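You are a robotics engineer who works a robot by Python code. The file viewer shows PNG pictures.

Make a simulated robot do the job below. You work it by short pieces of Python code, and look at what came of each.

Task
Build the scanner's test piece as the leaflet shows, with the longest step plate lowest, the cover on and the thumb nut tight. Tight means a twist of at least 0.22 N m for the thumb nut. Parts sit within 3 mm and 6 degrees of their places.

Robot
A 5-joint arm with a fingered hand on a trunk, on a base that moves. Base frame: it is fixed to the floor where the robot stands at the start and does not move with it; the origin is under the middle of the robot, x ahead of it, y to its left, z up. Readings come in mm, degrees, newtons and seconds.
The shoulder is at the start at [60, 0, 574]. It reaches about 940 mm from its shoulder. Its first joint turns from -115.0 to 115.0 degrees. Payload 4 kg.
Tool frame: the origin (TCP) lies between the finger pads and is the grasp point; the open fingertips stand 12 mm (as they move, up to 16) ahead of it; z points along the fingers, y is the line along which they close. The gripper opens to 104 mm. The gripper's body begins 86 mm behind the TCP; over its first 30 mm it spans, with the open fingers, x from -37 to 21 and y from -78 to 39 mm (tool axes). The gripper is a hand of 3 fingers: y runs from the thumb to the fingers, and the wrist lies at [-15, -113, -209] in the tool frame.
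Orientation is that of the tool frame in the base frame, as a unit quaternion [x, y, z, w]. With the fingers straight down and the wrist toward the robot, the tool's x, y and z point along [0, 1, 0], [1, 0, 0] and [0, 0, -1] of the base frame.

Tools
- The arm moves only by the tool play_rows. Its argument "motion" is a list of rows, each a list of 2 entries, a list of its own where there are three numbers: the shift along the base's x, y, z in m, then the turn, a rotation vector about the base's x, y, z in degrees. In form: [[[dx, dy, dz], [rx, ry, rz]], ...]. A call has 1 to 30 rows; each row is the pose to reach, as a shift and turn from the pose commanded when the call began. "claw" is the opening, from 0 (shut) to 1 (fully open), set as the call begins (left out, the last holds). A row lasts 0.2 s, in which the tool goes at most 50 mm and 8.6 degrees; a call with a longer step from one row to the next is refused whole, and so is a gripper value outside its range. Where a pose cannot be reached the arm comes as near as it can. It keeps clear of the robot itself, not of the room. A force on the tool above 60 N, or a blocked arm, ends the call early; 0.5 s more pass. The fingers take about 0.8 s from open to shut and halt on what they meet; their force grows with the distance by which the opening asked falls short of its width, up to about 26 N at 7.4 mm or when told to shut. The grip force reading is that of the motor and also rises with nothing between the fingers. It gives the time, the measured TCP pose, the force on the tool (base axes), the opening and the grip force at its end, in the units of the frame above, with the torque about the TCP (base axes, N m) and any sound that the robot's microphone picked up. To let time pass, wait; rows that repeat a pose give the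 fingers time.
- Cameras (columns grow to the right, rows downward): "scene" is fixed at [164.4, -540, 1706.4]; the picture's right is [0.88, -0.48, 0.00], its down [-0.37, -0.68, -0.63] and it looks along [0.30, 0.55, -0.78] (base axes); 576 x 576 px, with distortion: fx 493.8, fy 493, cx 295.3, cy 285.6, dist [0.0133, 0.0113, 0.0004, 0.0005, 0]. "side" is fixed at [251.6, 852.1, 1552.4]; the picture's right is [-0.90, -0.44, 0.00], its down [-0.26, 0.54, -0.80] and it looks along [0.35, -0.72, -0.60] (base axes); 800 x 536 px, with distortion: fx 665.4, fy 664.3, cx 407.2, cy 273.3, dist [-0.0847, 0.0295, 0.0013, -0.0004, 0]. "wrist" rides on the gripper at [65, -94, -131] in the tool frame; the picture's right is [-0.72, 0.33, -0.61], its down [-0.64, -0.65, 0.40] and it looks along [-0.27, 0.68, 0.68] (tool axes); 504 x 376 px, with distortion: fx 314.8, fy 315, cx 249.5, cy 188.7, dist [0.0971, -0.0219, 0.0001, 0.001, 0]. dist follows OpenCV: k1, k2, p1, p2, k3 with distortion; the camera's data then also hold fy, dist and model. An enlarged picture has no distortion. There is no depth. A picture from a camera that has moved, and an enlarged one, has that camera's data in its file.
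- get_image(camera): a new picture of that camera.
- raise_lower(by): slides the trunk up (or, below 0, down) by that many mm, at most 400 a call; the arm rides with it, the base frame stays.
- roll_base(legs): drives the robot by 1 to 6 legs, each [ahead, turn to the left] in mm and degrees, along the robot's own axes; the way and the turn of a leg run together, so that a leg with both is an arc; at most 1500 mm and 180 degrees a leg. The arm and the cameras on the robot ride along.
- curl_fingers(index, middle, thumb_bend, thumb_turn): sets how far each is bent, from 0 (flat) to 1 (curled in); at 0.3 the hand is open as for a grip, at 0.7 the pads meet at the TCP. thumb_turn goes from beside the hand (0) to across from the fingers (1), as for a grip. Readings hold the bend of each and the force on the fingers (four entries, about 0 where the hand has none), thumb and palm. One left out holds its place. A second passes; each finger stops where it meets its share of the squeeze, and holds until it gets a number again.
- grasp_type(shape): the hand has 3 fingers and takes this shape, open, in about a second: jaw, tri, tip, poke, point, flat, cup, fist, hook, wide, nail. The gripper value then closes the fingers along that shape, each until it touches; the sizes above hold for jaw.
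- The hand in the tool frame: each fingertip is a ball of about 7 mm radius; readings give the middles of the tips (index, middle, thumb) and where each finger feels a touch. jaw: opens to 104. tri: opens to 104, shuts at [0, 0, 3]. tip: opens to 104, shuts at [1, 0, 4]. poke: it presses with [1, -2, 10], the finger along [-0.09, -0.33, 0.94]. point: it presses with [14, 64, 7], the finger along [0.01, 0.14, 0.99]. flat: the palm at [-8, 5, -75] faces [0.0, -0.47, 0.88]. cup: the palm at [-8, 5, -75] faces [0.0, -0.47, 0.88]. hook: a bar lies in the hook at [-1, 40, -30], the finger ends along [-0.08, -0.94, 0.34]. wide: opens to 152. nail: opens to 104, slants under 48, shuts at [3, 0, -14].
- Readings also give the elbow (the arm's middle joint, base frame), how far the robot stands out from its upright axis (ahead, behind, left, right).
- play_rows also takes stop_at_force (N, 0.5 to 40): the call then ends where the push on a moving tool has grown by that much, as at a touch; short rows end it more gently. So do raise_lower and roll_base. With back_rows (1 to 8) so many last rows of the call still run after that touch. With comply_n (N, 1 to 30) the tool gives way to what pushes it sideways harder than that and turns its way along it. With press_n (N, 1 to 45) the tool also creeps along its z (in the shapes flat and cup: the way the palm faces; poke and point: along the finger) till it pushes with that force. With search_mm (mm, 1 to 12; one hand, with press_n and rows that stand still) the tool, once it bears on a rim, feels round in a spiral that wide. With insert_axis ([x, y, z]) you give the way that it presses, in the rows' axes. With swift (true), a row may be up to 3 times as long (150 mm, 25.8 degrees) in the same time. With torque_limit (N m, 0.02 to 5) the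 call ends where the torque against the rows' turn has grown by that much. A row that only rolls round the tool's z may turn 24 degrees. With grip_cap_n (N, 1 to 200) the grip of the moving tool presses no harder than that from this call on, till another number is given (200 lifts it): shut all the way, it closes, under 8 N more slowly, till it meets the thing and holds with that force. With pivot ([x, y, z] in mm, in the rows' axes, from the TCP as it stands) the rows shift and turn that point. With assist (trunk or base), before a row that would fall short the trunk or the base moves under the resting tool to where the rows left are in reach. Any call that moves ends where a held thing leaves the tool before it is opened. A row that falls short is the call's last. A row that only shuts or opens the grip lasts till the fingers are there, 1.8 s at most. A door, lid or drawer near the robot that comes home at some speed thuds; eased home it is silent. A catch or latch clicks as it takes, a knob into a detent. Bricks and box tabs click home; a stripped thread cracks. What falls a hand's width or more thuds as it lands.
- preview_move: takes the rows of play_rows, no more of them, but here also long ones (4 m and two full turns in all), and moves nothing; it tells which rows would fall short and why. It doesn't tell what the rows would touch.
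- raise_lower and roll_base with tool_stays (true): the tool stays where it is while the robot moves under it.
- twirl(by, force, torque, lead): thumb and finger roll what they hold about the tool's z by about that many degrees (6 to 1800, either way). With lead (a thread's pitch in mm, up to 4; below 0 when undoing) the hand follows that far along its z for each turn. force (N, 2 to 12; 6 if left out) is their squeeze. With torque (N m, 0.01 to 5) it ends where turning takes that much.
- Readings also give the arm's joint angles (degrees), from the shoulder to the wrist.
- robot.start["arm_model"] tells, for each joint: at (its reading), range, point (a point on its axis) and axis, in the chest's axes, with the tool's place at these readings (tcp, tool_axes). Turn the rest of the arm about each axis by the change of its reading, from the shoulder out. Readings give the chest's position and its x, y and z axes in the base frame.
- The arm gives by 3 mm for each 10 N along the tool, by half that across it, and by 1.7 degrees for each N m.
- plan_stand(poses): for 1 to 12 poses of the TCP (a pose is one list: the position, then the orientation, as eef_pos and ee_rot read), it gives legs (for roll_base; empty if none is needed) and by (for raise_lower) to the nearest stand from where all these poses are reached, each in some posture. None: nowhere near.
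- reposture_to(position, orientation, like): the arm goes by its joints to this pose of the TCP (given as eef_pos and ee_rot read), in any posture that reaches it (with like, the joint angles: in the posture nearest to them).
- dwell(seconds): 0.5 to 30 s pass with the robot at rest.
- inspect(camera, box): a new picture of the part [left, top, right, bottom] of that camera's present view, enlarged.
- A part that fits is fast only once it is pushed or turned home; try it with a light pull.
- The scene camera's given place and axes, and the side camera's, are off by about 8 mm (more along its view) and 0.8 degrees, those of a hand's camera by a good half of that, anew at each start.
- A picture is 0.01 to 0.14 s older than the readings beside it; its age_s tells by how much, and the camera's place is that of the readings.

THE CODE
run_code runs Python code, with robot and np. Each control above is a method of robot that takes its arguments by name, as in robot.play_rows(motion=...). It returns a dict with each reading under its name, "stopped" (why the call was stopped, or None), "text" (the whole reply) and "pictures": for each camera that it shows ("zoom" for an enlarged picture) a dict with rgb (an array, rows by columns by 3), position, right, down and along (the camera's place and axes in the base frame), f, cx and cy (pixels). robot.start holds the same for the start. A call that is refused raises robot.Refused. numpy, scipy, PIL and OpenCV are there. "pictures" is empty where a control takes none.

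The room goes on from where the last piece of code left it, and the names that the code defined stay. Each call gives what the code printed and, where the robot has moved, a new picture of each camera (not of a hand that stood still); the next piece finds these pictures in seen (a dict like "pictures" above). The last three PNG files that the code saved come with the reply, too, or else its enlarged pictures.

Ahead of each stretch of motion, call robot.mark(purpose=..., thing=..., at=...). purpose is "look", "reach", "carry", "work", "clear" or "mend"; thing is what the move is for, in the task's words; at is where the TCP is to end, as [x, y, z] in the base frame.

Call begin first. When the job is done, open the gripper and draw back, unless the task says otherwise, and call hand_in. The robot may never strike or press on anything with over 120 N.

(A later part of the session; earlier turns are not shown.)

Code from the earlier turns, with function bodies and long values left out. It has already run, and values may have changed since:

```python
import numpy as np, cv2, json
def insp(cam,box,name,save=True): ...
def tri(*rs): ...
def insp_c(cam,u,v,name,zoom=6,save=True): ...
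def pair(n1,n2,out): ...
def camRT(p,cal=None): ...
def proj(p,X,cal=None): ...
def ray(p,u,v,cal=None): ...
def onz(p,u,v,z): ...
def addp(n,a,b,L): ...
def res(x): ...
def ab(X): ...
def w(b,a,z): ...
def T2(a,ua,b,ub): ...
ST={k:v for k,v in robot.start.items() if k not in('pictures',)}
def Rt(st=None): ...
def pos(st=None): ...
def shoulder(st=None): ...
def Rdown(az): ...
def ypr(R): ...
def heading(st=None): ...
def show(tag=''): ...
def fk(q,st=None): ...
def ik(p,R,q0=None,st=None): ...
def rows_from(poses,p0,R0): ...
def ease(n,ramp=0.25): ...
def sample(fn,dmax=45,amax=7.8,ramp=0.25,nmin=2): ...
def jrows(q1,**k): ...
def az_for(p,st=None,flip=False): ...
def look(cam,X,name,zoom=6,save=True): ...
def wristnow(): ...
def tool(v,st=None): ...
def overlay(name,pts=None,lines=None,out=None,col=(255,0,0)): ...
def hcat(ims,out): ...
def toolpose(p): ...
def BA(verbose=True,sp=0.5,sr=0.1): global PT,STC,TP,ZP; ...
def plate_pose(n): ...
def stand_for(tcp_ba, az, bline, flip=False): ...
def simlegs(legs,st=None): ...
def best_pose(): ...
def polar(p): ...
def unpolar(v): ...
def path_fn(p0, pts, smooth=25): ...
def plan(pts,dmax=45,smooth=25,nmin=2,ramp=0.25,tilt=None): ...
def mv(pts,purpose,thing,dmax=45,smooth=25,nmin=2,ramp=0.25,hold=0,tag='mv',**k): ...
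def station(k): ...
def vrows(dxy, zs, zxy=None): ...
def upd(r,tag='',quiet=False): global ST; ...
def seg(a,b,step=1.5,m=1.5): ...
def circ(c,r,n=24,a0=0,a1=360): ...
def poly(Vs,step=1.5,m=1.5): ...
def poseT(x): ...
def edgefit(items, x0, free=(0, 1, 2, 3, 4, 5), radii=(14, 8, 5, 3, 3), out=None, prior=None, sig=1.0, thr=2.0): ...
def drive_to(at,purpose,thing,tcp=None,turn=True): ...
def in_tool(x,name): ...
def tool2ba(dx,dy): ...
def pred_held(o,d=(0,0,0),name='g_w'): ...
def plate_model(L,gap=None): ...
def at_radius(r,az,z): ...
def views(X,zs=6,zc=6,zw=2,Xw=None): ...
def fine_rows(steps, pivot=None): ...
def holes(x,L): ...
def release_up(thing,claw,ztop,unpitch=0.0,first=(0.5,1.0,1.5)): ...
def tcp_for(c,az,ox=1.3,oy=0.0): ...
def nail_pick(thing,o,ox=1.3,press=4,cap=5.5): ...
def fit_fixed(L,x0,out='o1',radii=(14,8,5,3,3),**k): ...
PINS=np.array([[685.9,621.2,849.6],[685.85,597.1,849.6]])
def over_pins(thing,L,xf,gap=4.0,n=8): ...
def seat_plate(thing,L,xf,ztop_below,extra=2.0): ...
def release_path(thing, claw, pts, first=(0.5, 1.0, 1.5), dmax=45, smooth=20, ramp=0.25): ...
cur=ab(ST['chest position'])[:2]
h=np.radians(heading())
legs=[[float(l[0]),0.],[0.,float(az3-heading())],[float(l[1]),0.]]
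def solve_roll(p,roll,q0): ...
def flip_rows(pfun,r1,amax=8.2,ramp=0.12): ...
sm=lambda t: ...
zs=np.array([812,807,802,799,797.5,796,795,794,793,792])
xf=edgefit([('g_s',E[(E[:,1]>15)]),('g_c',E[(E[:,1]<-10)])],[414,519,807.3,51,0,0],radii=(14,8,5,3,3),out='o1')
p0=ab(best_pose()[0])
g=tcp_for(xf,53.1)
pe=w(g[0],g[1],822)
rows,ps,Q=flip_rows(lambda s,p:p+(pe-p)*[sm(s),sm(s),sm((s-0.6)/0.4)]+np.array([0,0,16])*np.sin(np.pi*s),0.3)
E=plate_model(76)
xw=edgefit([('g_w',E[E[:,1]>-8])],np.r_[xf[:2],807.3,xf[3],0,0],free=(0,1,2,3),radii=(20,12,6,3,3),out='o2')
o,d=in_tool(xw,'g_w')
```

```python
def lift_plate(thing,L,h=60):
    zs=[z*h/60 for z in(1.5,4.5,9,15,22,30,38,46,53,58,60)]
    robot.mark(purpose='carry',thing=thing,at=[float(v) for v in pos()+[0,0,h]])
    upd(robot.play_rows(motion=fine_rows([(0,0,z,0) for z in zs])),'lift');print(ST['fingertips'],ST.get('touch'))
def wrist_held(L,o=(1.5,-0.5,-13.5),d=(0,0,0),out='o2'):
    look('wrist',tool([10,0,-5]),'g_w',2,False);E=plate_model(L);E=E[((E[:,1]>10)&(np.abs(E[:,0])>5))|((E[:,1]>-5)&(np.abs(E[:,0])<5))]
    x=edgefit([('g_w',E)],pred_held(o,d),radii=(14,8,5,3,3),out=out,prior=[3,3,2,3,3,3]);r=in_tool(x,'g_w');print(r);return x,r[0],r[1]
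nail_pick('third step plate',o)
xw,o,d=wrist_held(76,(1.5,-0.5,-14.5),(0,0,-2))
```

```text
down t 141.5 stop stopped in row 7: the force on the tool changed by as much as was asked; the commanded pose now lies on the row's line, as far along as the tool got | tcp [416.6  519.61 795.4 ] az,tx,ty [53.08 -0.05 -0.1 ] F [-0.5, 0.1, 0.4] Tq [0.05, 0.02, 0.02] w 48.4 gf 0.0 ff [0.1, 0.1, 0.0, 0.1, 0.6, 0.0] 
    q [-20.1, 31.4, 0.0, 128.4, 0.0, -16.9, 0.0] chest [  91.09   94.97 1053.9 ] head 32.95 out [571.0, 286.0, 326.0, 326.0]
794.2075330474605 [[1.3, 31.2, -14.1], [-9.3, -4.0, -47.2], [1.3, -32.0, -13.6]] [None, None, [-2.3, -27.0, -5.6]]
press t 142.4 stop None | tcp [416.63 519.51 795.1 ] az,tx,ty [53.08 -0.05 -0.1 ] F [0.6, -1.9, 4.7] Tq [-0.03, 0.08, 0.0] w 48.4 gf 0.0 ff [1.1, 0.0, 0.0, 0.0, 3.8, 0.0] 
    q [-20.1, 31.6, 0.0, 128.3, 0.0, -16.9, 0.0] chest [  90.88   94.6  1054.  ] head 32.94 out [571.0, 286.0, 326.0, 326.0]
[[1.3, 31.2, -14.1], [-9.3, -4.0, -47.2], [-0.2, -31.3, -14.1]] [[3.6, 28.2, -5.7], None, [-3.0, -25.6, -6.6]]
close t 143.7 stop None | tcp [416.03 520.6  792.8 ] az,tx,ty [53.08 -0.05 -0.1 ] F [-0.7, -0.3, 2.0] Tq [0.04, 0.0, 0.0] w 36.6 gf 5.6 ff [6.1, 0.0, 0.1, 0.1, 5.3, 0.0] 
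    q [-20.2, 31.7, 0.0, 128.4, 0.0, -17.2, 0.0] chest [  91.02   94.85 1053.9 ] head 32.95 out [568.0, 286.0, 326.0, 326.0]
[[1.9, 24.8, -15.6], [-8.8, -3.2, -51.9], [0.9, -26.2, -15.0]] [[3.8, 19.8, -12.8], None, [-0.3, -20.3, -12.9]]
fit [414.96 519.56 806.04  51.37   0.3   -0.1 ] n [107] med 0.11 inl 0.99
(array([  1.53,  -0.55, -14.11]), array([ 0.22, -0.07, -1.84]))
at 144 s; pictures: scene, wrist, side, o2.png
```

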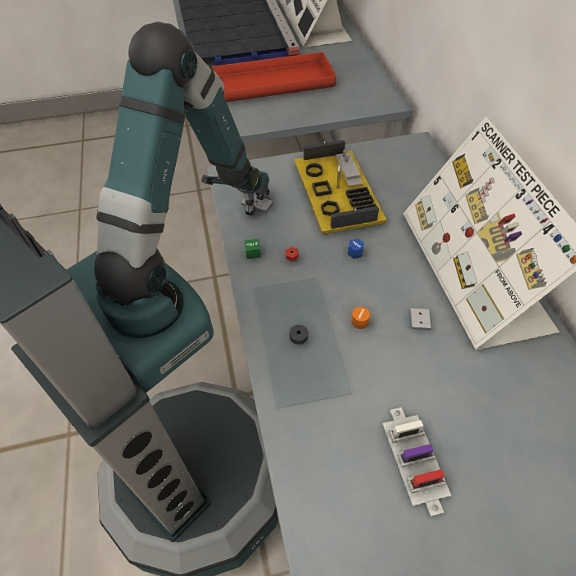

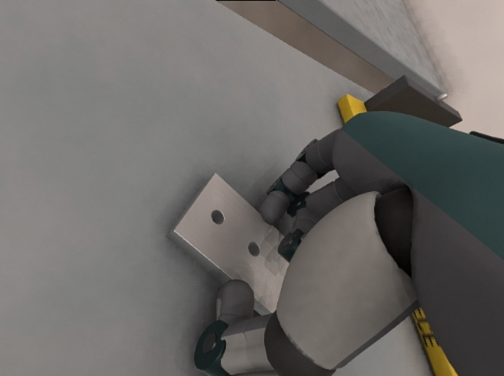

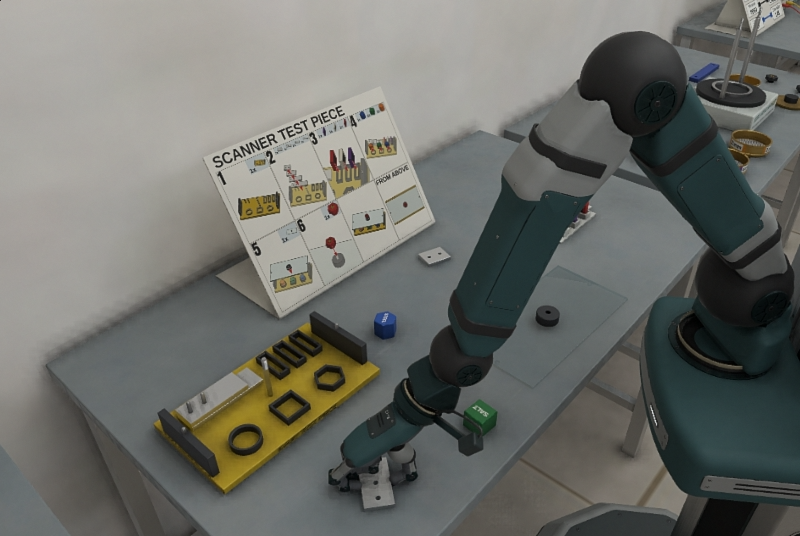

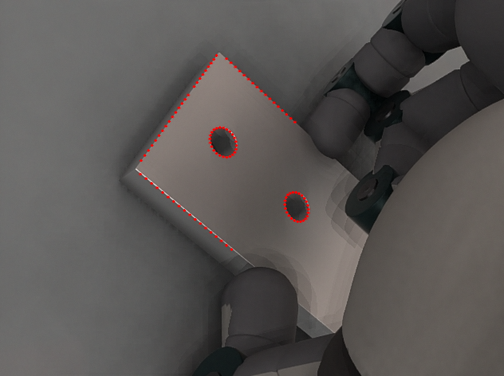

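```python
lift_plate('third step plate',76,72)
xw,o,d=wrist_held(76,o+[0,0,1],d)
L=76;azp=0.0-d[2];tgt=tcp_for((685.9,621.2+13-L/2),azp,o[0],o[1]);at,r=stand_for(tgt,azp,-25);print(tgt,azp,at,r)
azrel=azp-90+heading()
if ST['width']>32.5:
    mv([at_radius(560,azrel,893)],'carry','third step plate',dmax=42,ramp=0.25);print(ST['fingertips'],ST.get('touch'))
cur=ab(ST['chest position'])[:2];h=np.radians(heading());l0=(-25-cur[0])/np.cos(h)
legs=[[float(l0),0.],[0.,float(90-heading())],[float(at-cur[1]-l0*np.sin(h)),0.]];print(legs,simlegs(legs))
if ST['stopped'] is None and ST['width']>32.5:
    robot.mark(purpose='carry',thing='third step plate',at=[float(v) for v in w(535,tgt[1],893)])
    upd(robot.roll_base(legs=legs),'drive');print(ST['fingertips'],ST.get('touch'))
xw,o,d=wrist_held(76,o,d)
views(tool([0,0,-10]),Xw=tool([15,0,-5]));xf=fit_fixed(L,xw+[0,0,1,0,0,0]);print(holes(xf,L))
```

```text
lift t 146.3 stop None | tcp [415.34 519.69 863.  ] az,tx,ty [53.08 -0.05 -0.1 ] F [0.0, 0.1, -0.8] Tq [-0.01, -0.01, 0.01] w 35.9 gf 5.7 ff [4.5, 0.0, 0.1, 0.0, 4.5, 0.0] 
    q [-20.2, 20.4, 0.0, 129.0, 0.0, -6.4, 0.0] chest [  91.09   94.97 1053.9 ] head 32.95 out [568.0, 286.0, 326.0, 326.0]
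[[1.5, 24.8, -13.4], [-9.6, -1.2, -58.0], [0.9, -26.2, -15.0]] [[1.8, 20.2, -13.8], None, [0.3, -19.5, -15.0]]
fit [415.28 521.57 876.42  51.43  -0.27  -0.45] n [104] med 0.11 inl 0.94
(array([  1.37,  -0.2 , -13.33]), array([-0.45, -0.39, -1.72]))
[686.14 594.83] 1.717980389067038 498.43822239503277 711.9143688195968
Traceback (most recent call last):
  File "code59", line 7, in <module>
    mv([at_radius(560,azrel,893)],'carry','third step plate',dmax=42,ramp=0.25);print(ST['fingertips'],ST.get('touch'))
    ~~^^^^^^^^^^^^^^^^^^^^^^^^^^^^^^^^^^^^^^^^^^^^^^^^^^^^^^^^^^^^^^^^^^^^^^^^^
  File "code24", line 28, in mv
    return upd(robot.play_rows(motion=rows,**k),tag)
               ~~~~~~~~~~~~~~~^^^^^^^^^^^^^^^^^
Refused: the rows must be a list of 1 to 30 entries
at 146 s; pictures: scene, wrist, side, o2.png
```

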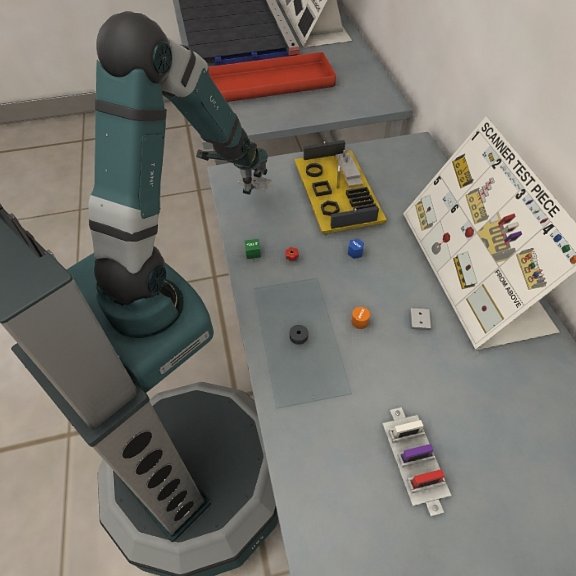

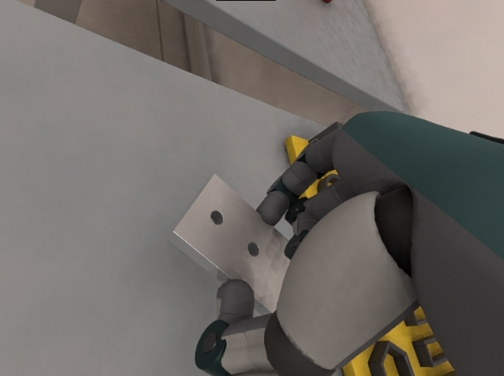

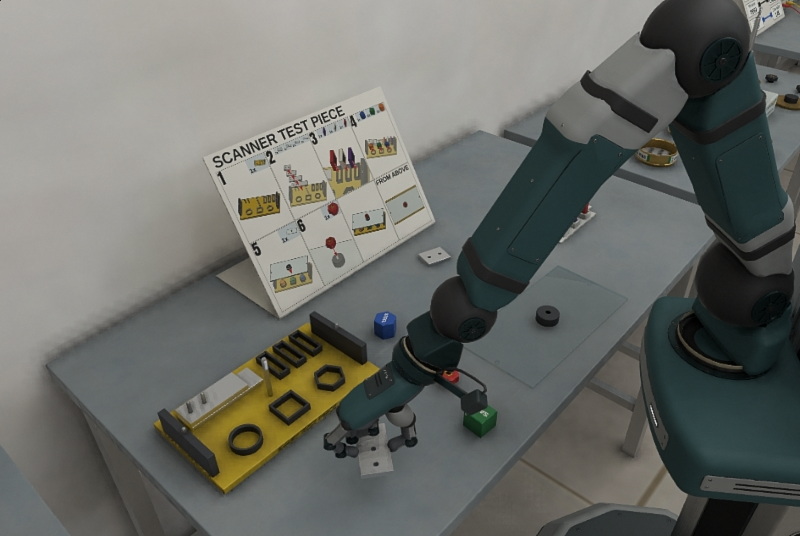

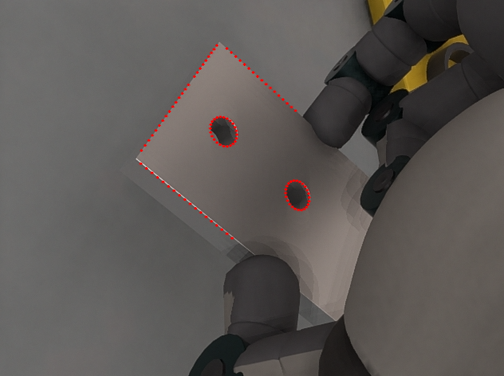

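```python
def plan(pts,dmax=45,smooth=25,nmin=2,ramp=0.25,tilt=None):
    p0,R0=best_pose();fn=path_fn(p0,[w(*p) for p in pts],smooth)
    while True:
        ps=sample(fn,dmax=dmax,nmin=nmin,ramp=ramp)
        if len(ps)<=31 or ramp<0.08: break
        if dmax<48: dmax=min(48,dmax+1)
        else: ramp-=0.02
    return rows_from(ps[1:],p0,ps[0][1]),ps
mv([at_radius(560,azrel,893)],'carry','third step plate',dmax=42,ramp=0.25);print(ST['fingertips'],ST.get('touch'))
cur=ab(ST['chest position'])[:2];h=np.radians(heading());l0=(-25-cur[0])/np.cos(h)
legs=[[float(l0),0.],[0.,float(90-heading())],[float(at-cur[1]-l0*np.sin(h)),0.]];print(legs,simlegs(legs))
if ST['stopped'] is None and ST['width']>32.5:
    robot.mark(purpose='carry',thing='third step plate',at=[float(v) for v in w(535,tgt[1],893)])
    upd(robot.roll_base(legs=legs),'drive');print(ST['fingertips'],ST.get('touch'))
xw,o,d=wrist_held(76,o,d)
views(tool([0,0,-10]),Xw=tool([15,0,-5]));xf=fit_fixed(L,xw+[0,0,1,0,0,0]);print(holes(xf,L))
```

```text
mv t 152.7 stop None | tcp [ 473.94 -325.95  893.8 ] az,tx,ty [-55.52  -0.04   0.23] F [-1.1, -0.5, -0.5] Tq [0.0, 0.01, 0.03] w 36.0 gf 5.9 ff [4.3, 0.1, 0.0, 0.1, 4.2, 0.0] 
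    q [88.2, 26.1, 0.0, 112.0, 0.0, 4.8, 0.4] chest [  91.17   94.68 1053.9 ] head 32.95 out [286.0, 286.0, 326.0, 626.0]
[[1.5, 24.8, -13.4], [-9.6, -1.2, -58.0], [0.9, -26.2, -15.0]] [[0.9, 19.9, -13.7], None, [1.1, -19.9, -13.7]]
[[-138.43398380245958, 0.0], [0.0, 57.04961584418375], [479.0536643573212, 0.0]] (array([-25.  , 498.44]), np.float64(90.0))
drive t 159.2 stop None | tcp [530.66 592.69 894.7 ] az,tx,ty [ 1.79 -0.05  0.25] F [0.6, 0.3, -0.8] Tq [-0.04, 0.0, 0.02] w 34.5 gf 5.7 ff [4.5, 0.0, 0.0, 0.0, 4.5, 0.0] 
    q [88.2, 26.1, 0.0, 111.9, 0.0, 4.9, 0.4] chest [ -28.34  496.95 1053.8 ] head 90.36 out [286.0, 286.0, 326.0, 626.0]
[[1.9, 25.1, -12.8], [-9.6, -1.2, -58.0], [2.2, -26.6, -15.1]] [[1.9, 20.4, -12.2], None, [-0.5, -20.6, -11.6]]
fit [532.41 594.27 907.86  -0.65   0.26   1.01] n [107] med 0.15 inl 0.95
(array([  1.82,  -0.03, -12.96]), array([ 0.08,  1.09, -2.53]))
fit [531.38 595.21 908.18  -0.49   0.35   0.84] n [77, 115] med 0.31 inl 0.86
[[531.48 620.26 900.34]
 [531.27 596.26 900.19]]
at 159 s; pictures: scene, wrist, side, o2.png, o1.png
```

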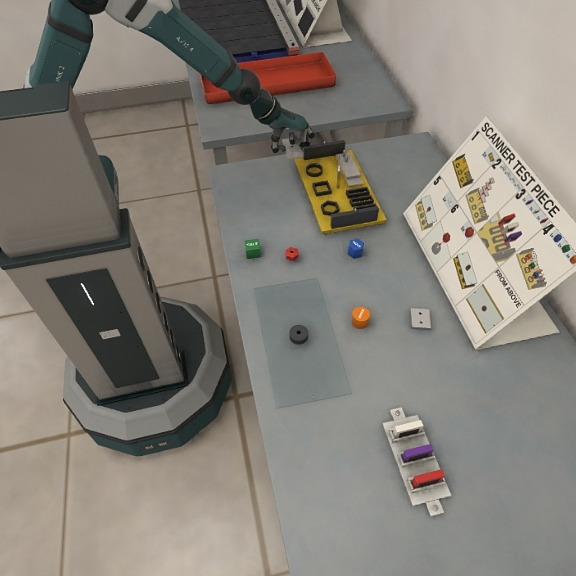

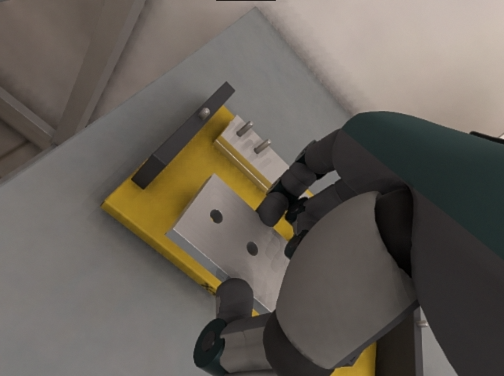

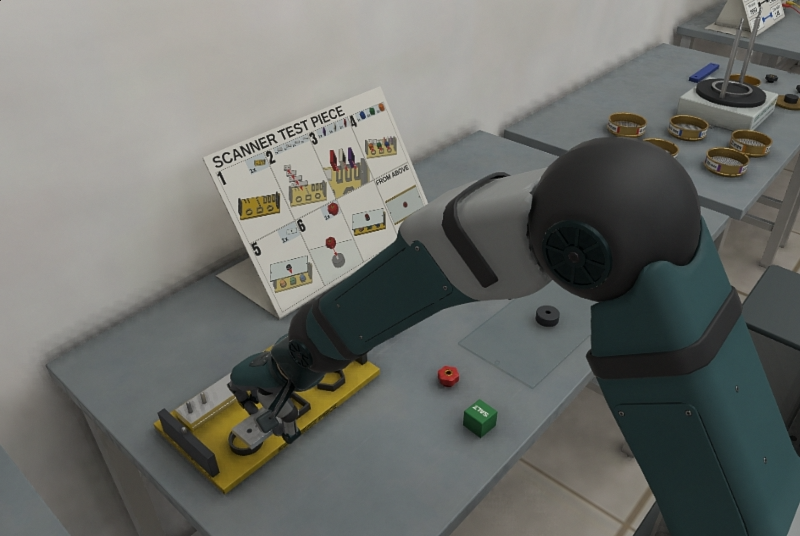

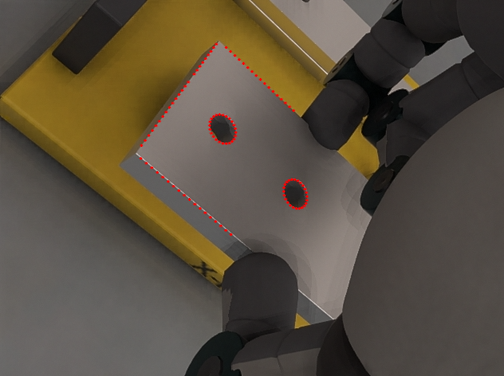

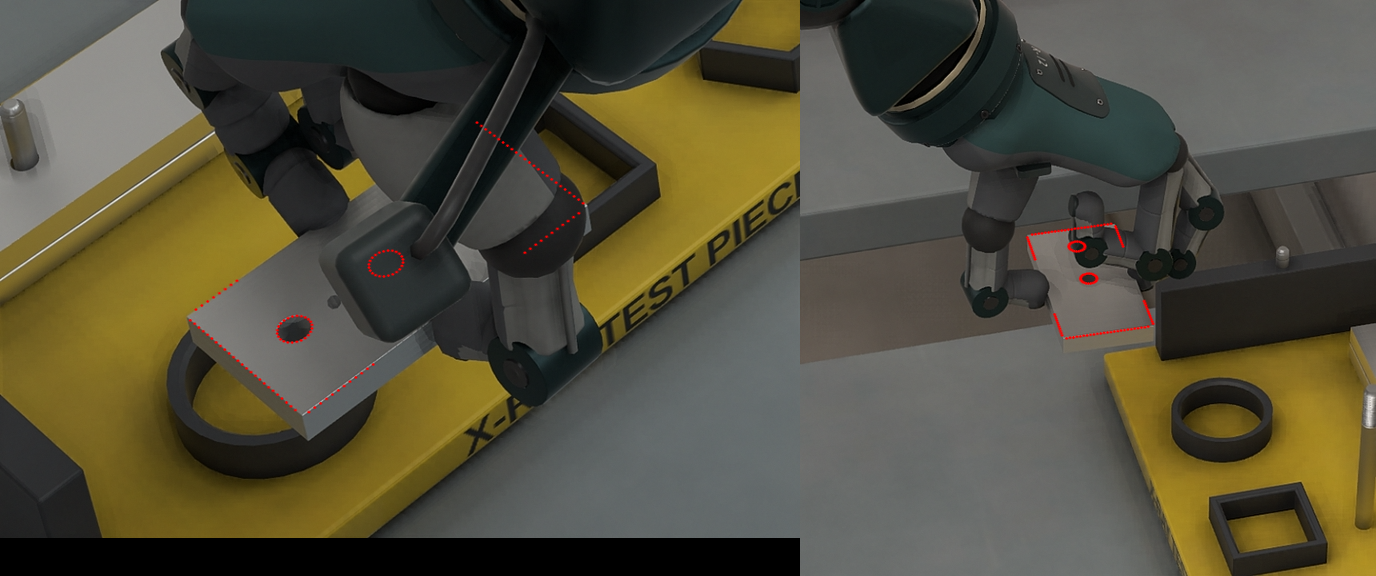

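```python
def fit_fixed(L,x0,out='o1',radii=(14,8,5,3,3),**k):
    E=plate_model(L,(-15,15));Es=E[~((E[:,0]>19)&(E[:,1]<25)&(E[:,1]>-45))]
    if L<80:
        E2=plate_model(L);Es=E2[(E2[:,1]>12)|((E2[:,0]<-19)&(E2[:,1]>6))]
    return edgefit([('g_s',Es),('g_c',E)],x0,radii=radii,out=out,**k)
xf=over_pins('third step plate',L,xf,n=11)
xw,o,d=wrist_held(76,o,d);print(holes(xw,L)-PINS)
```

```text
over t 161.7 stop None | tcp [684.85 592.99 847.1 ] az,tx,ty [ 1.54 -0.97  0.11] F [0.0, 0.8, 0.0] Tq [-0.02, -0.02, -0.01] w 35.2 gf 5.5 ff [4.8, 0.1, 0.1, 0.1, 5.0, 0.1] 
    q [88.6, 51.8, 0.0, 74.3, 0.0, 15.8, 0.2] chest [ -28.31  496.44 1053.8 ] head 90.36 out [286.0, 286.0, 326.0, 780.0]
[[2.3, 25.4, -13.5], [-9.6, -1.2, -58.0], [2.2, -26.6, -15.1]] [[0.4, 20.6, -12.2], None, [1.3, -19.3, -13.4]]
fit [684.9  595.28 861.76  -0.34  -0.28  -0.87] n [79, 138] med 0.33 inl 0.88
[[-0.73 -0.96  4.04]
 [-0.82 -0.86  4.16]]
fit [684.36 594.05 861.07  -0.26   0.11  -0.95] n [107] med 0.13 inl 0.97
(array([  1.98,  -0.13, -13.17]), array([-0.07,  0.12, -1.96]))
[[-1.29 -2.14  3.52]
 [-1.35 -2.04  3.47]]
at 162 s; pictures: scene, wrist, side, o1.png, o2.png
```

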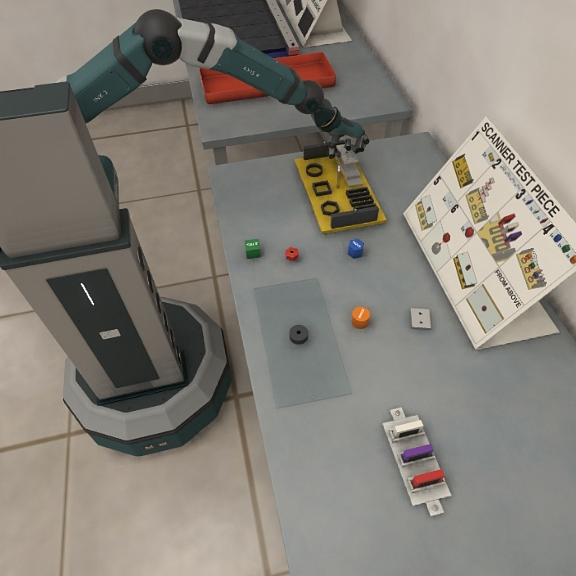

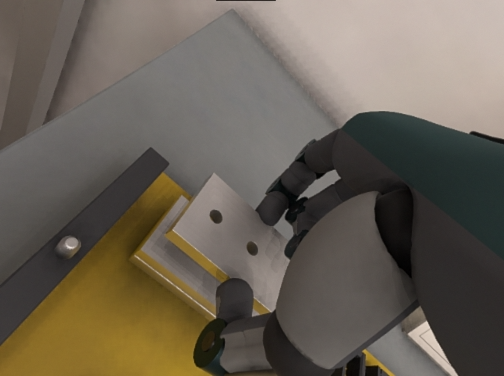

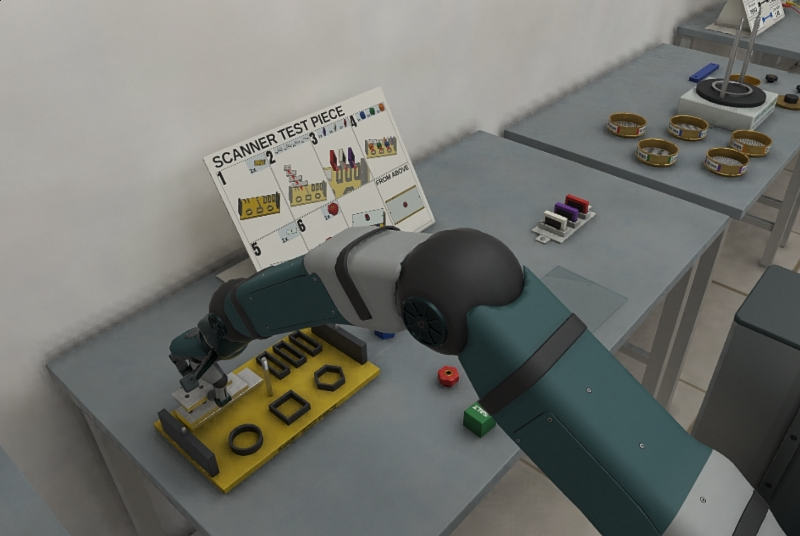

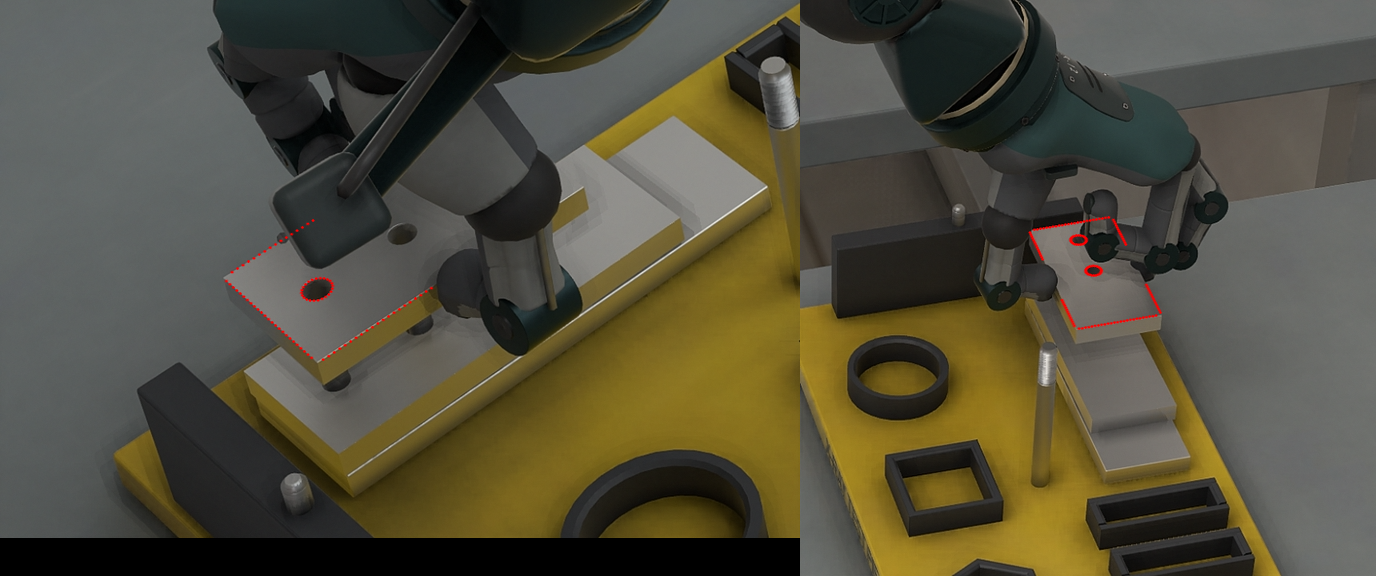

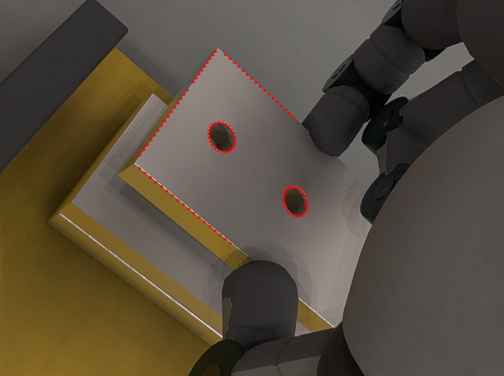

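```python
xf=seat_plate('third step plate',L,xf+[0.1,0.1,0,0,0,0],829.9)
```

```text
seat t 165.1 stop stopped in row 13: the force on the tool changed by as much as was asked; the commanded pose now lies on the row's line, as far along as the tool got | tcp [687.79 594.39 823.3 ] az,tx,ty [ 1.54 -0.97  0.11] F [-0.8, 0.9, 0.6] Tq [0.04, 0.01, 0.0] w 35.3 gf 5.5 ff [5.2, 0.1, 0.0, 0.1, 5.9, 0.1] 
    q [88.5, 54.5, 0.0, 73.7, 0.0, 13.8, 0.2] chest [ -28.4   496.42 1053.8 ] head 90.36 out [286.0, 286.0, 326.0, 781.0]
23.80212152881279 23.800000000000068 [[2.3, 25.4, -13.5], [-9.6, -1.2, -58.0], [2.2, -26.6, -15.1]] [[2.2, 19.1, -13.0], None, [0.1, -20.1, -12.5]]
fit [686.51 596.58 837.62   0.26   0.59  -0.38] n [75, 133] med 0.29 inl 0.84
[[  0.55   0.47 -19.72]
 [  0.71   0.57 -19.97]]
at 165 s; pictures: scene, wrist, side, o1.png
```

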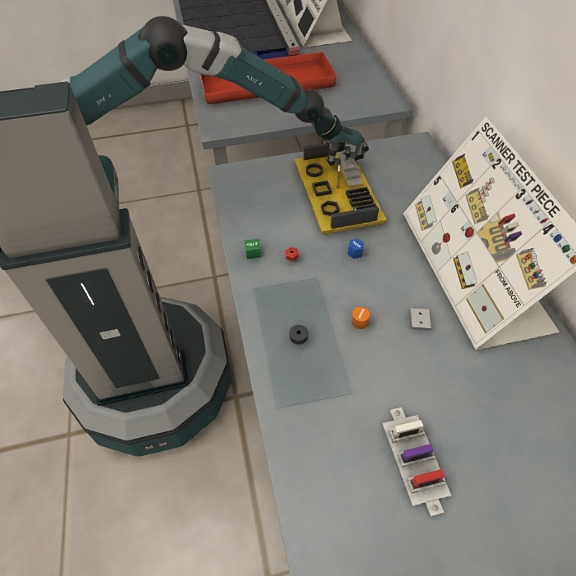

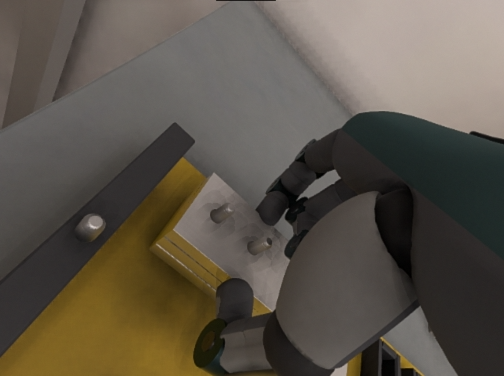

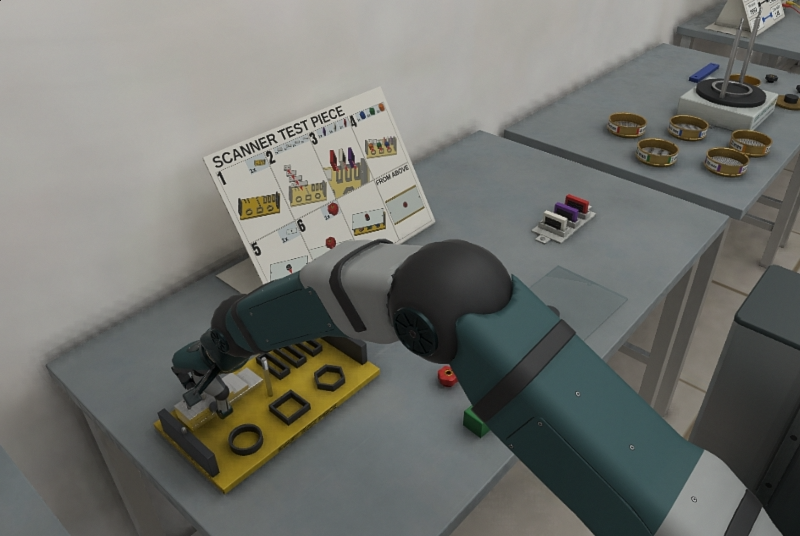

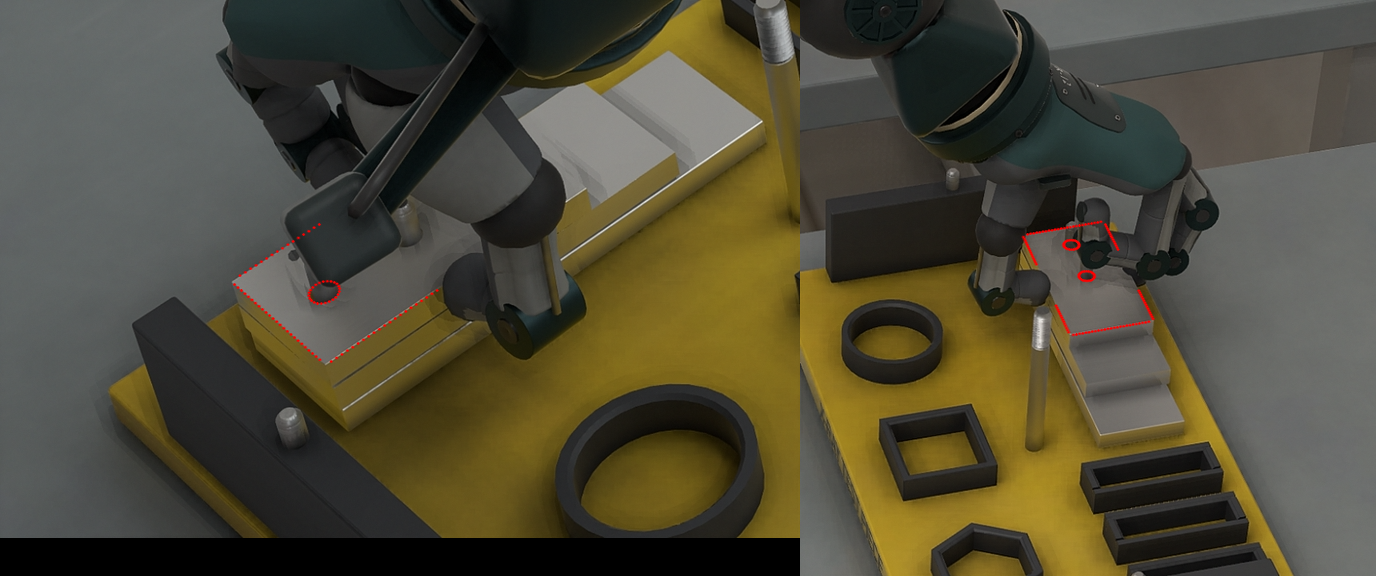

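```python
c4,az4,*_=plate_pose('p48');print(c4,az4);g4=tcp_for(c4,az4);at,r=stand_for(g4,az4,ab(shoulder())[0]+1);print(at,r)
p0=ab(pos())
release_path('third step plate',0.46,[(p0[0],p0[1],900),at_radius(r,az4,895)],smooth=15)
drive_to(at,'reach','smallest step plate',tcp=(g4[0],g4[1],895))
mv([(g4[0],g4[1],822)],'reach','smallest step plate',dmax=25,ramp=0.35)
views(w(c4[0],c4[1],807),Xw=tool([5,0,12]))
L=50;E=plate_model(L);xw=edgefit([('g_w',E[~((E[:,0]<-10)&(E[:,1]<8))])],np.r_[c4,az4,0,0],free=(0,1,2,3),radii=(20,12,6,3,3),out='o2');o,d=in_tool(xw,'g_w');print(o,d)
pair('g_s','g_c','o1')
```

```text
[691.62  62.97 807.25] -18.655429722473254
228.5866307774554 753.7711777042973
clear t 169.0 stop None | tcp [688.25 331.21 893.8 ] az,tx,ty [-18.76   0.36   0.06] F [0.0, 0.2, 0.3] Tq [0.02, -0.01, 0.04] w 47.6 gf 0.1 ff [0.0, 0.0, 0.0, 0.0, 0.0, 0.0] 
    q [109.0, 55.6, 0.0, 58.4, 0.0, 29.2, 0.2] chest [ -28.31  496.44 1053.8 ] head 90.36 out [286.0, 286.0, 326.0, 786.0]
drive t 171.0 stop None | tcp [688.53  59.49 894.7 ] az,tx,ty [-19.18   0.15  -0.05] F [0.4, 0.7, -0.6] Tq [-0.02, 0.01, -0.01] w 47.6 gf 0.1 ff [0.0, 0.0, 0.0, 0.0, 0.0, 0.0] 
    q [109.0, 55.6, 0.0, 58.4, 0.0, 29.1, 0.1] chest [ -27.6   231.98 1054.3 ] head 89.94 out [286.0, 286.0, 326.0, 786.0]
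mv t 172.4 stop None | tcp [690.05  62.69 821.2 ] az,tx,ty [-19.02   0.2    0.11] F [0.0, 0.4, 1.6] Tq [-0.03, 0.04, 0.0] w 47.6 gf 0.0 ff [0.0, 0.0, 0.1, 0.1, 0.0, 0.1] 
    q [108.8, 61.8, 0.0, 59.0, 0.0, 22.4, 0.3] chest [ -27.62  231.66 1054.3 ] head 89.96 out [286.0, 286.0, 326.0, 787.0]
fit [690.96  63.68 805.45 -18.54   0.     0.  ] n [135] med 0.09 inl 0.99
[ 2.4   1.39 15.69] [-0.29 -0.19  0.46]
at 172 s; pictures: scene, wrist, side, o2.png, o1.png
```

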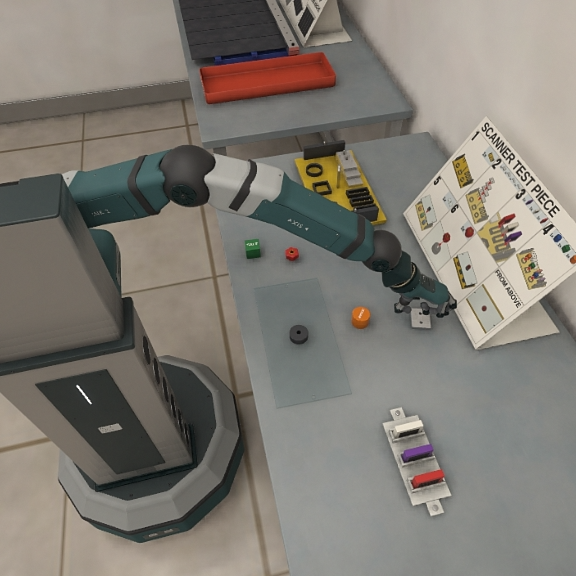

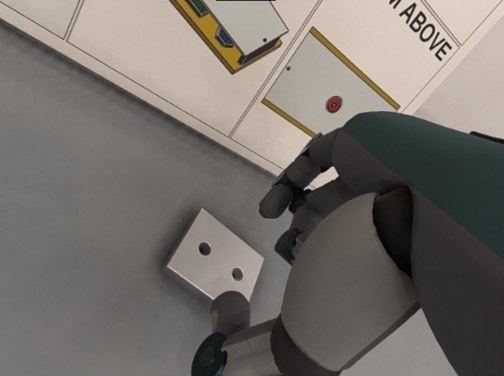

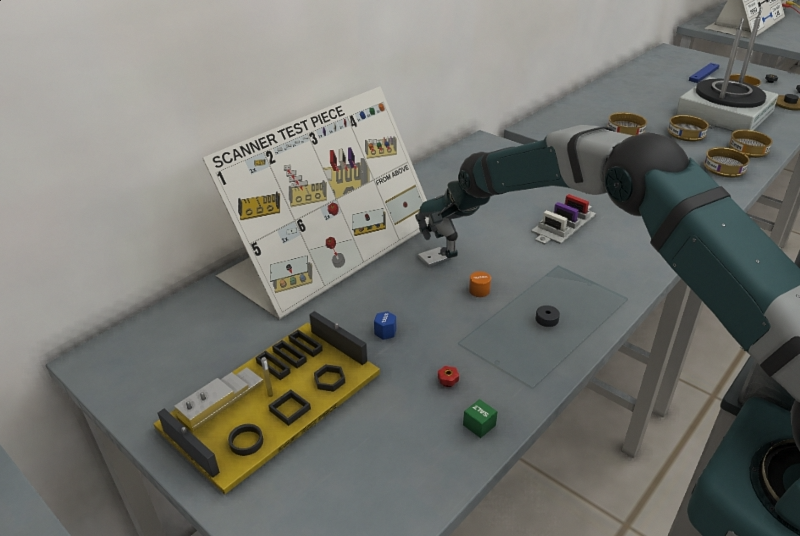

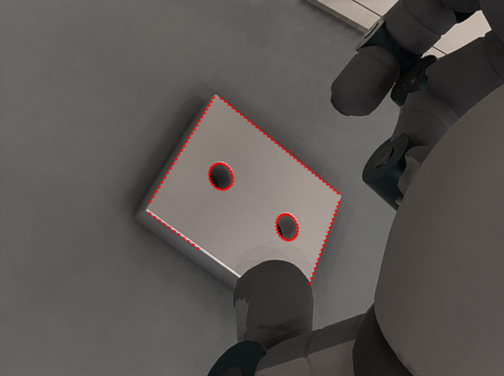

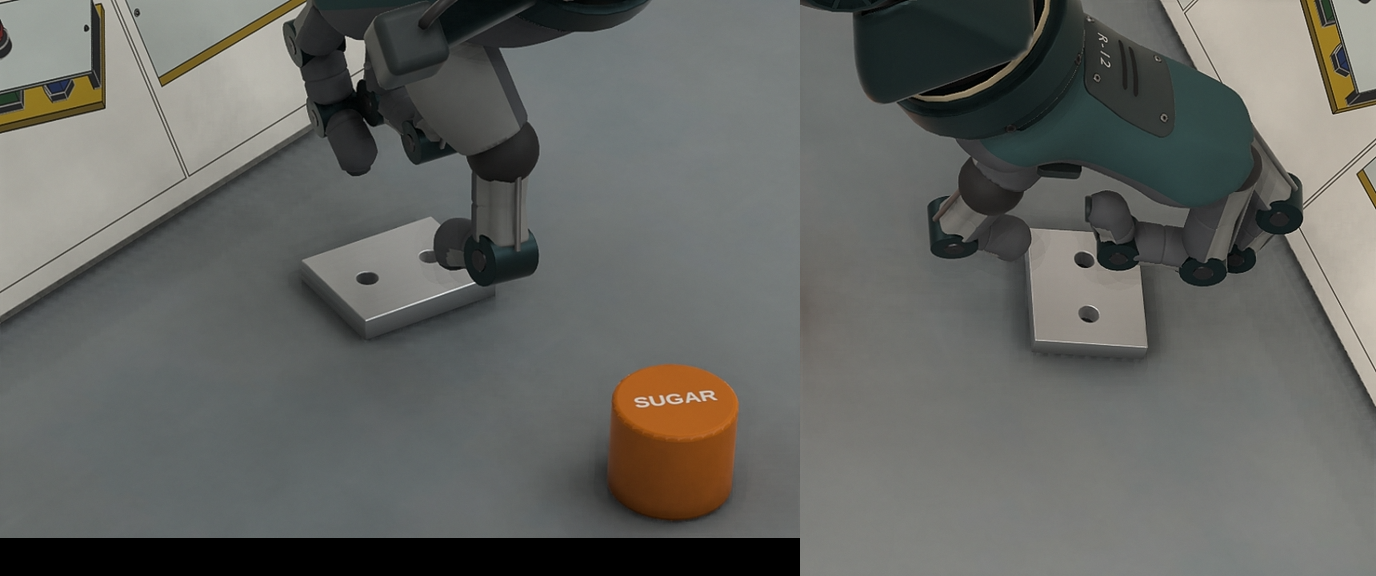

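```python
def wrist_held(L,o=(1.5,-0.5,-13.5),d=(0,0,0),out='o2'):
    look('wrist',tool([10,0,-5]),'g_w',2,False);E=plate_model(L);E=E[((E[:,1]>10)&(np.abs(E[:,0])>5))|((E[:,1]>(-5 if L>60 else -20))&(np.abs(E[:,0])<5))]
    x=edgefit([('g_w',E)],pred_held(o,d),radii=(14,8,5,3,3),out=out,prior=[3,3,2,3,3,3]);r=in_tool(x,'g_w');print(r);return x,r[0],r[1]
if nail_pick('smallest step plate',o):
    lift_plate('smallest step plate',L,50)
xw,o,d=wrist_held(L,(1.5,-0.5,-13.5),(0,0,0))
```

```text
down t 175.0 stop stopped in row 9: the force on the tool changed by as much as was asked; the commanded pose now lies on the row's line, as far along as the tool got | tcp [693.25  61.58 793.6 ] az,tx,ty [-19.02   0.2    0.11] F [1.4, -0.2, 0.6] Tq [0.02, -0.01, 0.02] w 47.0 gf 0.1 ff [0.1, 0.0, 0.0, 0.1, 0.9, 0.1] 
    q [108.7, 65.3, 0.0, 56.9, 0.0, 20.9, 0.4] chest [ -27.62  231.66 1054.3 ] head 89.96 out [286.0, 286.0, 326.0, 790.0]
792.4761374161968 [[1.3, 30.6, -14.1], [-8.4, -4.1, -47.2], [0.8, -31.9, -13.3]] [None, None, [-1.1, -26.8, -5.5]]
press t 175.6 stop None | tcp [692.81  61.67 793.5 ] az,tx,ty [-19.02   0.2    0.11] F [-0.3, 0.3, 4.7] Tq [0.04, 0.13, -0.02] w 47.8 gf 0.1 ff [0.4, 0.0, 0.0, 0.0, 3.6, 0.1] 
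    q [108.7, 65.4, 0.0, 56.9, 0.0, 20.9, 0.4] chest [ -28.06  231.75 1054.4 ] head 89.96 out [286.0, 286.0, 326.0, 790.0]
[[1.3, 30.6, -14.1], [-8.4, -4.1, -47.2], [0.8, -31.9, -13.3]] [[4.2, 27.8, -5.7], None, [-1.6, -27.4, -5.9]]
close t 176.9 stop None | tcp [691.83  62.24 792.1 ] az,tx,ty [-19.18   0.05   0.15] F [1.3, -0.7, 2.7] Tq [0.03, -0.05, -0.04] w 36.5 gf 5.5 ff [7.0, 0.1, 0.0, 0.1, 4.0, 0.0] 
    q [108.7, 65.3, 0.0, 57.2, 0.0, 20.5, 0.4] chest [ -27.91  231.58 1054.3 ] head 89.96 out [286.0, 286.0, 326.0, 787.0]
[[2.3, 25.8, -14.4], [-9.0, -2.9, -52.4], [1.2, -26.4, -15.7]] [[4.0, 20.0, -12.0], None, [1.7, -21.2, -14.3]]
lift t 179.6 stop None | tcp [692.55  63.78 841.  ] az,tx,ty [-19.02   0.2    0.11] F [0.7, -0.2, -0.7] Tq [0.02, 0.02, -0.01] w 36.1 gf 6.0 ff [5.2, 0.0, 0.0, 0.1, 5.2, 0.1] 
    q [108.7, 60.7, 0.0, 57.9, 0.0, 24.6, 0.4] chest [ -27.5   231.59 1054.3 ] head 89.96 out [286.0, 286.0, 326.0, 787.0]
[[2.3, 25.8, -14.4], [-9.2, -3.4, -57.4], [1.2, -26.4, -15.7]] [[0.9, 19.5, -14.6], None, [1.2, -20.1, -14.0]]
fit [693.08  63.88 854.34 -18.87  -0.46   0.87] n [89] med 0.13 inl 0.98
(array([  2.53,  -0.59, -14.16]), array([-0.86,  0.71,  0.17]))
at 180 s; pictures: scene, wrist, side, o2.png
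```

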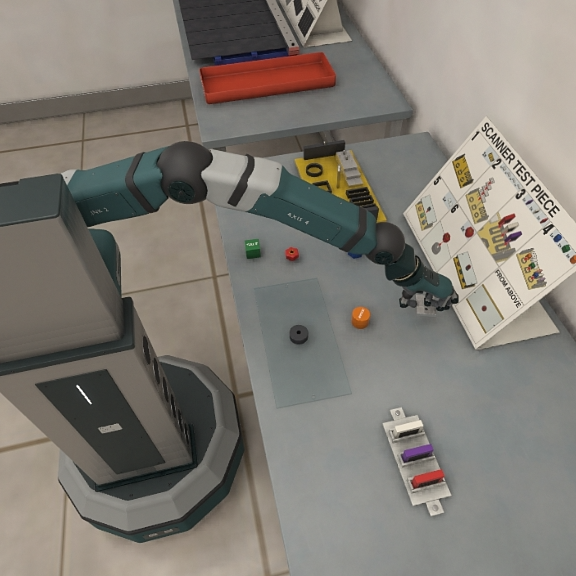

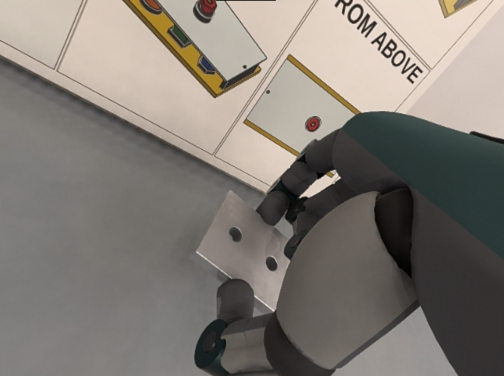

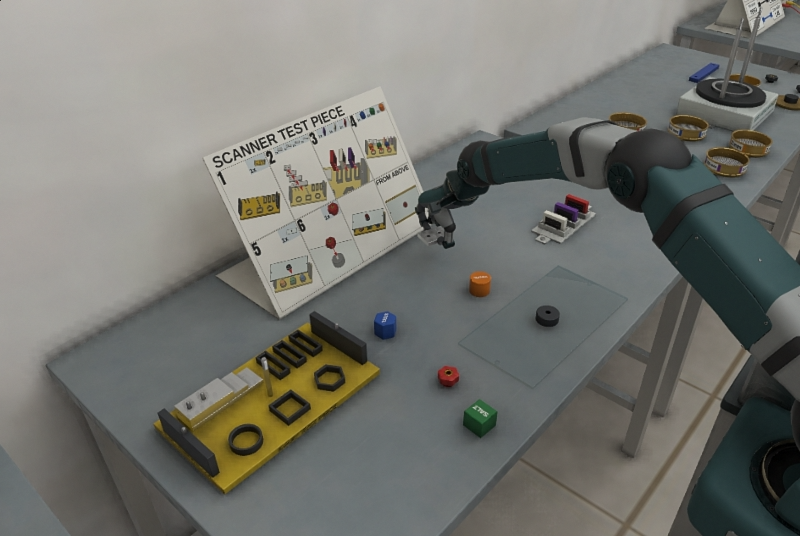

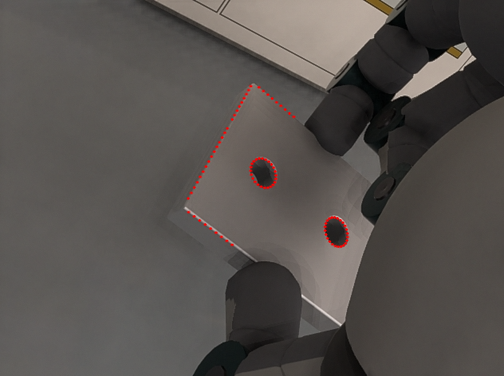

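```python
azp=0.0-d[2];tgt=tcp_for((685.9,621.2+13-L/2),azp,o[0],o[1]);at,r=stand_for(tgt,azp,ab(shoulder())[0]);print(tgt,azp,at,r)
mv([at_radius(r,azp,893)],'carry','smallest step plate',dmax=32,ramp=0.35)
if ST['stopped'] is None and ST['width']>32.5:
    drive_to(at,'carry','smallest step plate');print(ST['fingertips'],ST.get('touch'))
xw,o,d=wrist_held(L,o,d)
def fit_fixed(L,x0,out='o1',radii=(14,8,5,3,3),**k):
    E=plate_model(L,(-8,8));Es=E[(E[:,1]>8)&(E[:,0]<19)|(E[:,1]>L/2-8)]
    return edgefit([('g_s',Es),('g_c',E)],x0,radii=radii,out=out,**k)
views(tool([0,0,-10]),Xw=tool([15,0,-5]));xf=fit_fixed(L,xw+[0,0,1,0,0,0]);print(holes(xf,L)-PINS,holes(xw,L)-PINS)
```

```text
[686.49 606.67] -0.17115735222350803 533.7406265228566 713.9005936090023
mv t 182.3 stop None | tcp [685.95 302.01 894.4 ] az,tx,ty [-0.24  0.5   0.1 ] F [-0.5, -0.1, 0.5] Tq [0.0, -0.01, -0.02] w 36.1 gf 5.2 ff [5.3, 0.1, 0.0, 0.1, 5.2, 0.0] 
    q [90.2, 48.3, 0.0, 72.0, 0.0, 23.1, 0.0] chest [ -27.52  231.69 1054.3 ] head 89.96 out [286.0, 286.0, 326.0, 781.0]
drive t 184.2 stop None | tcp [686.4  609.97 893.7 ] az,tx,ty [ 0.08  0.14 -0.18] F [0.7, -0.8, -0.2] Tq [-0.01, 0.02, 0.01] w 36.0 gf 6.0 ff [5.5, 0.0, 0.1, 0.0, 5.5, 0.0] 
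    q [90.2, 48.1, 0.0, 72.7, 0.0, 22.3, 0.0] chest [ -28.71  533.82 1052.7 ] head 90.21 out [286.0, 286.0, 326.0, 781.0]
[[2.3, 25.8, -14.4], [-9.2, -3.4, -57.4], [0.3, -25.8, -15.2]] [[1.2, 20.4, -13.6], None, [0.2, -20.2, -14.1]]
fit [686.51 609.12 906.85   1.48  -1.82   0.58] n [87] med 0.13 inl 1.0
(array([  1.85,  -0.24, -13.64]), array([-1.78,  0.55,  1.36]))
fit [685.93 611.12 908.03   1.74  -1.18   0.31] n [64, 130] med 0.25 inl 0.91
[[-0.37  1.74 50.19]
 [ 0.41  1.86 50.68]] [[ 0.23 -0.34 48.87]
 [ 0.9  -0.22 49.64]]
at 184 s; pictures: scene, wrist, side, o2.png, o1.png
```

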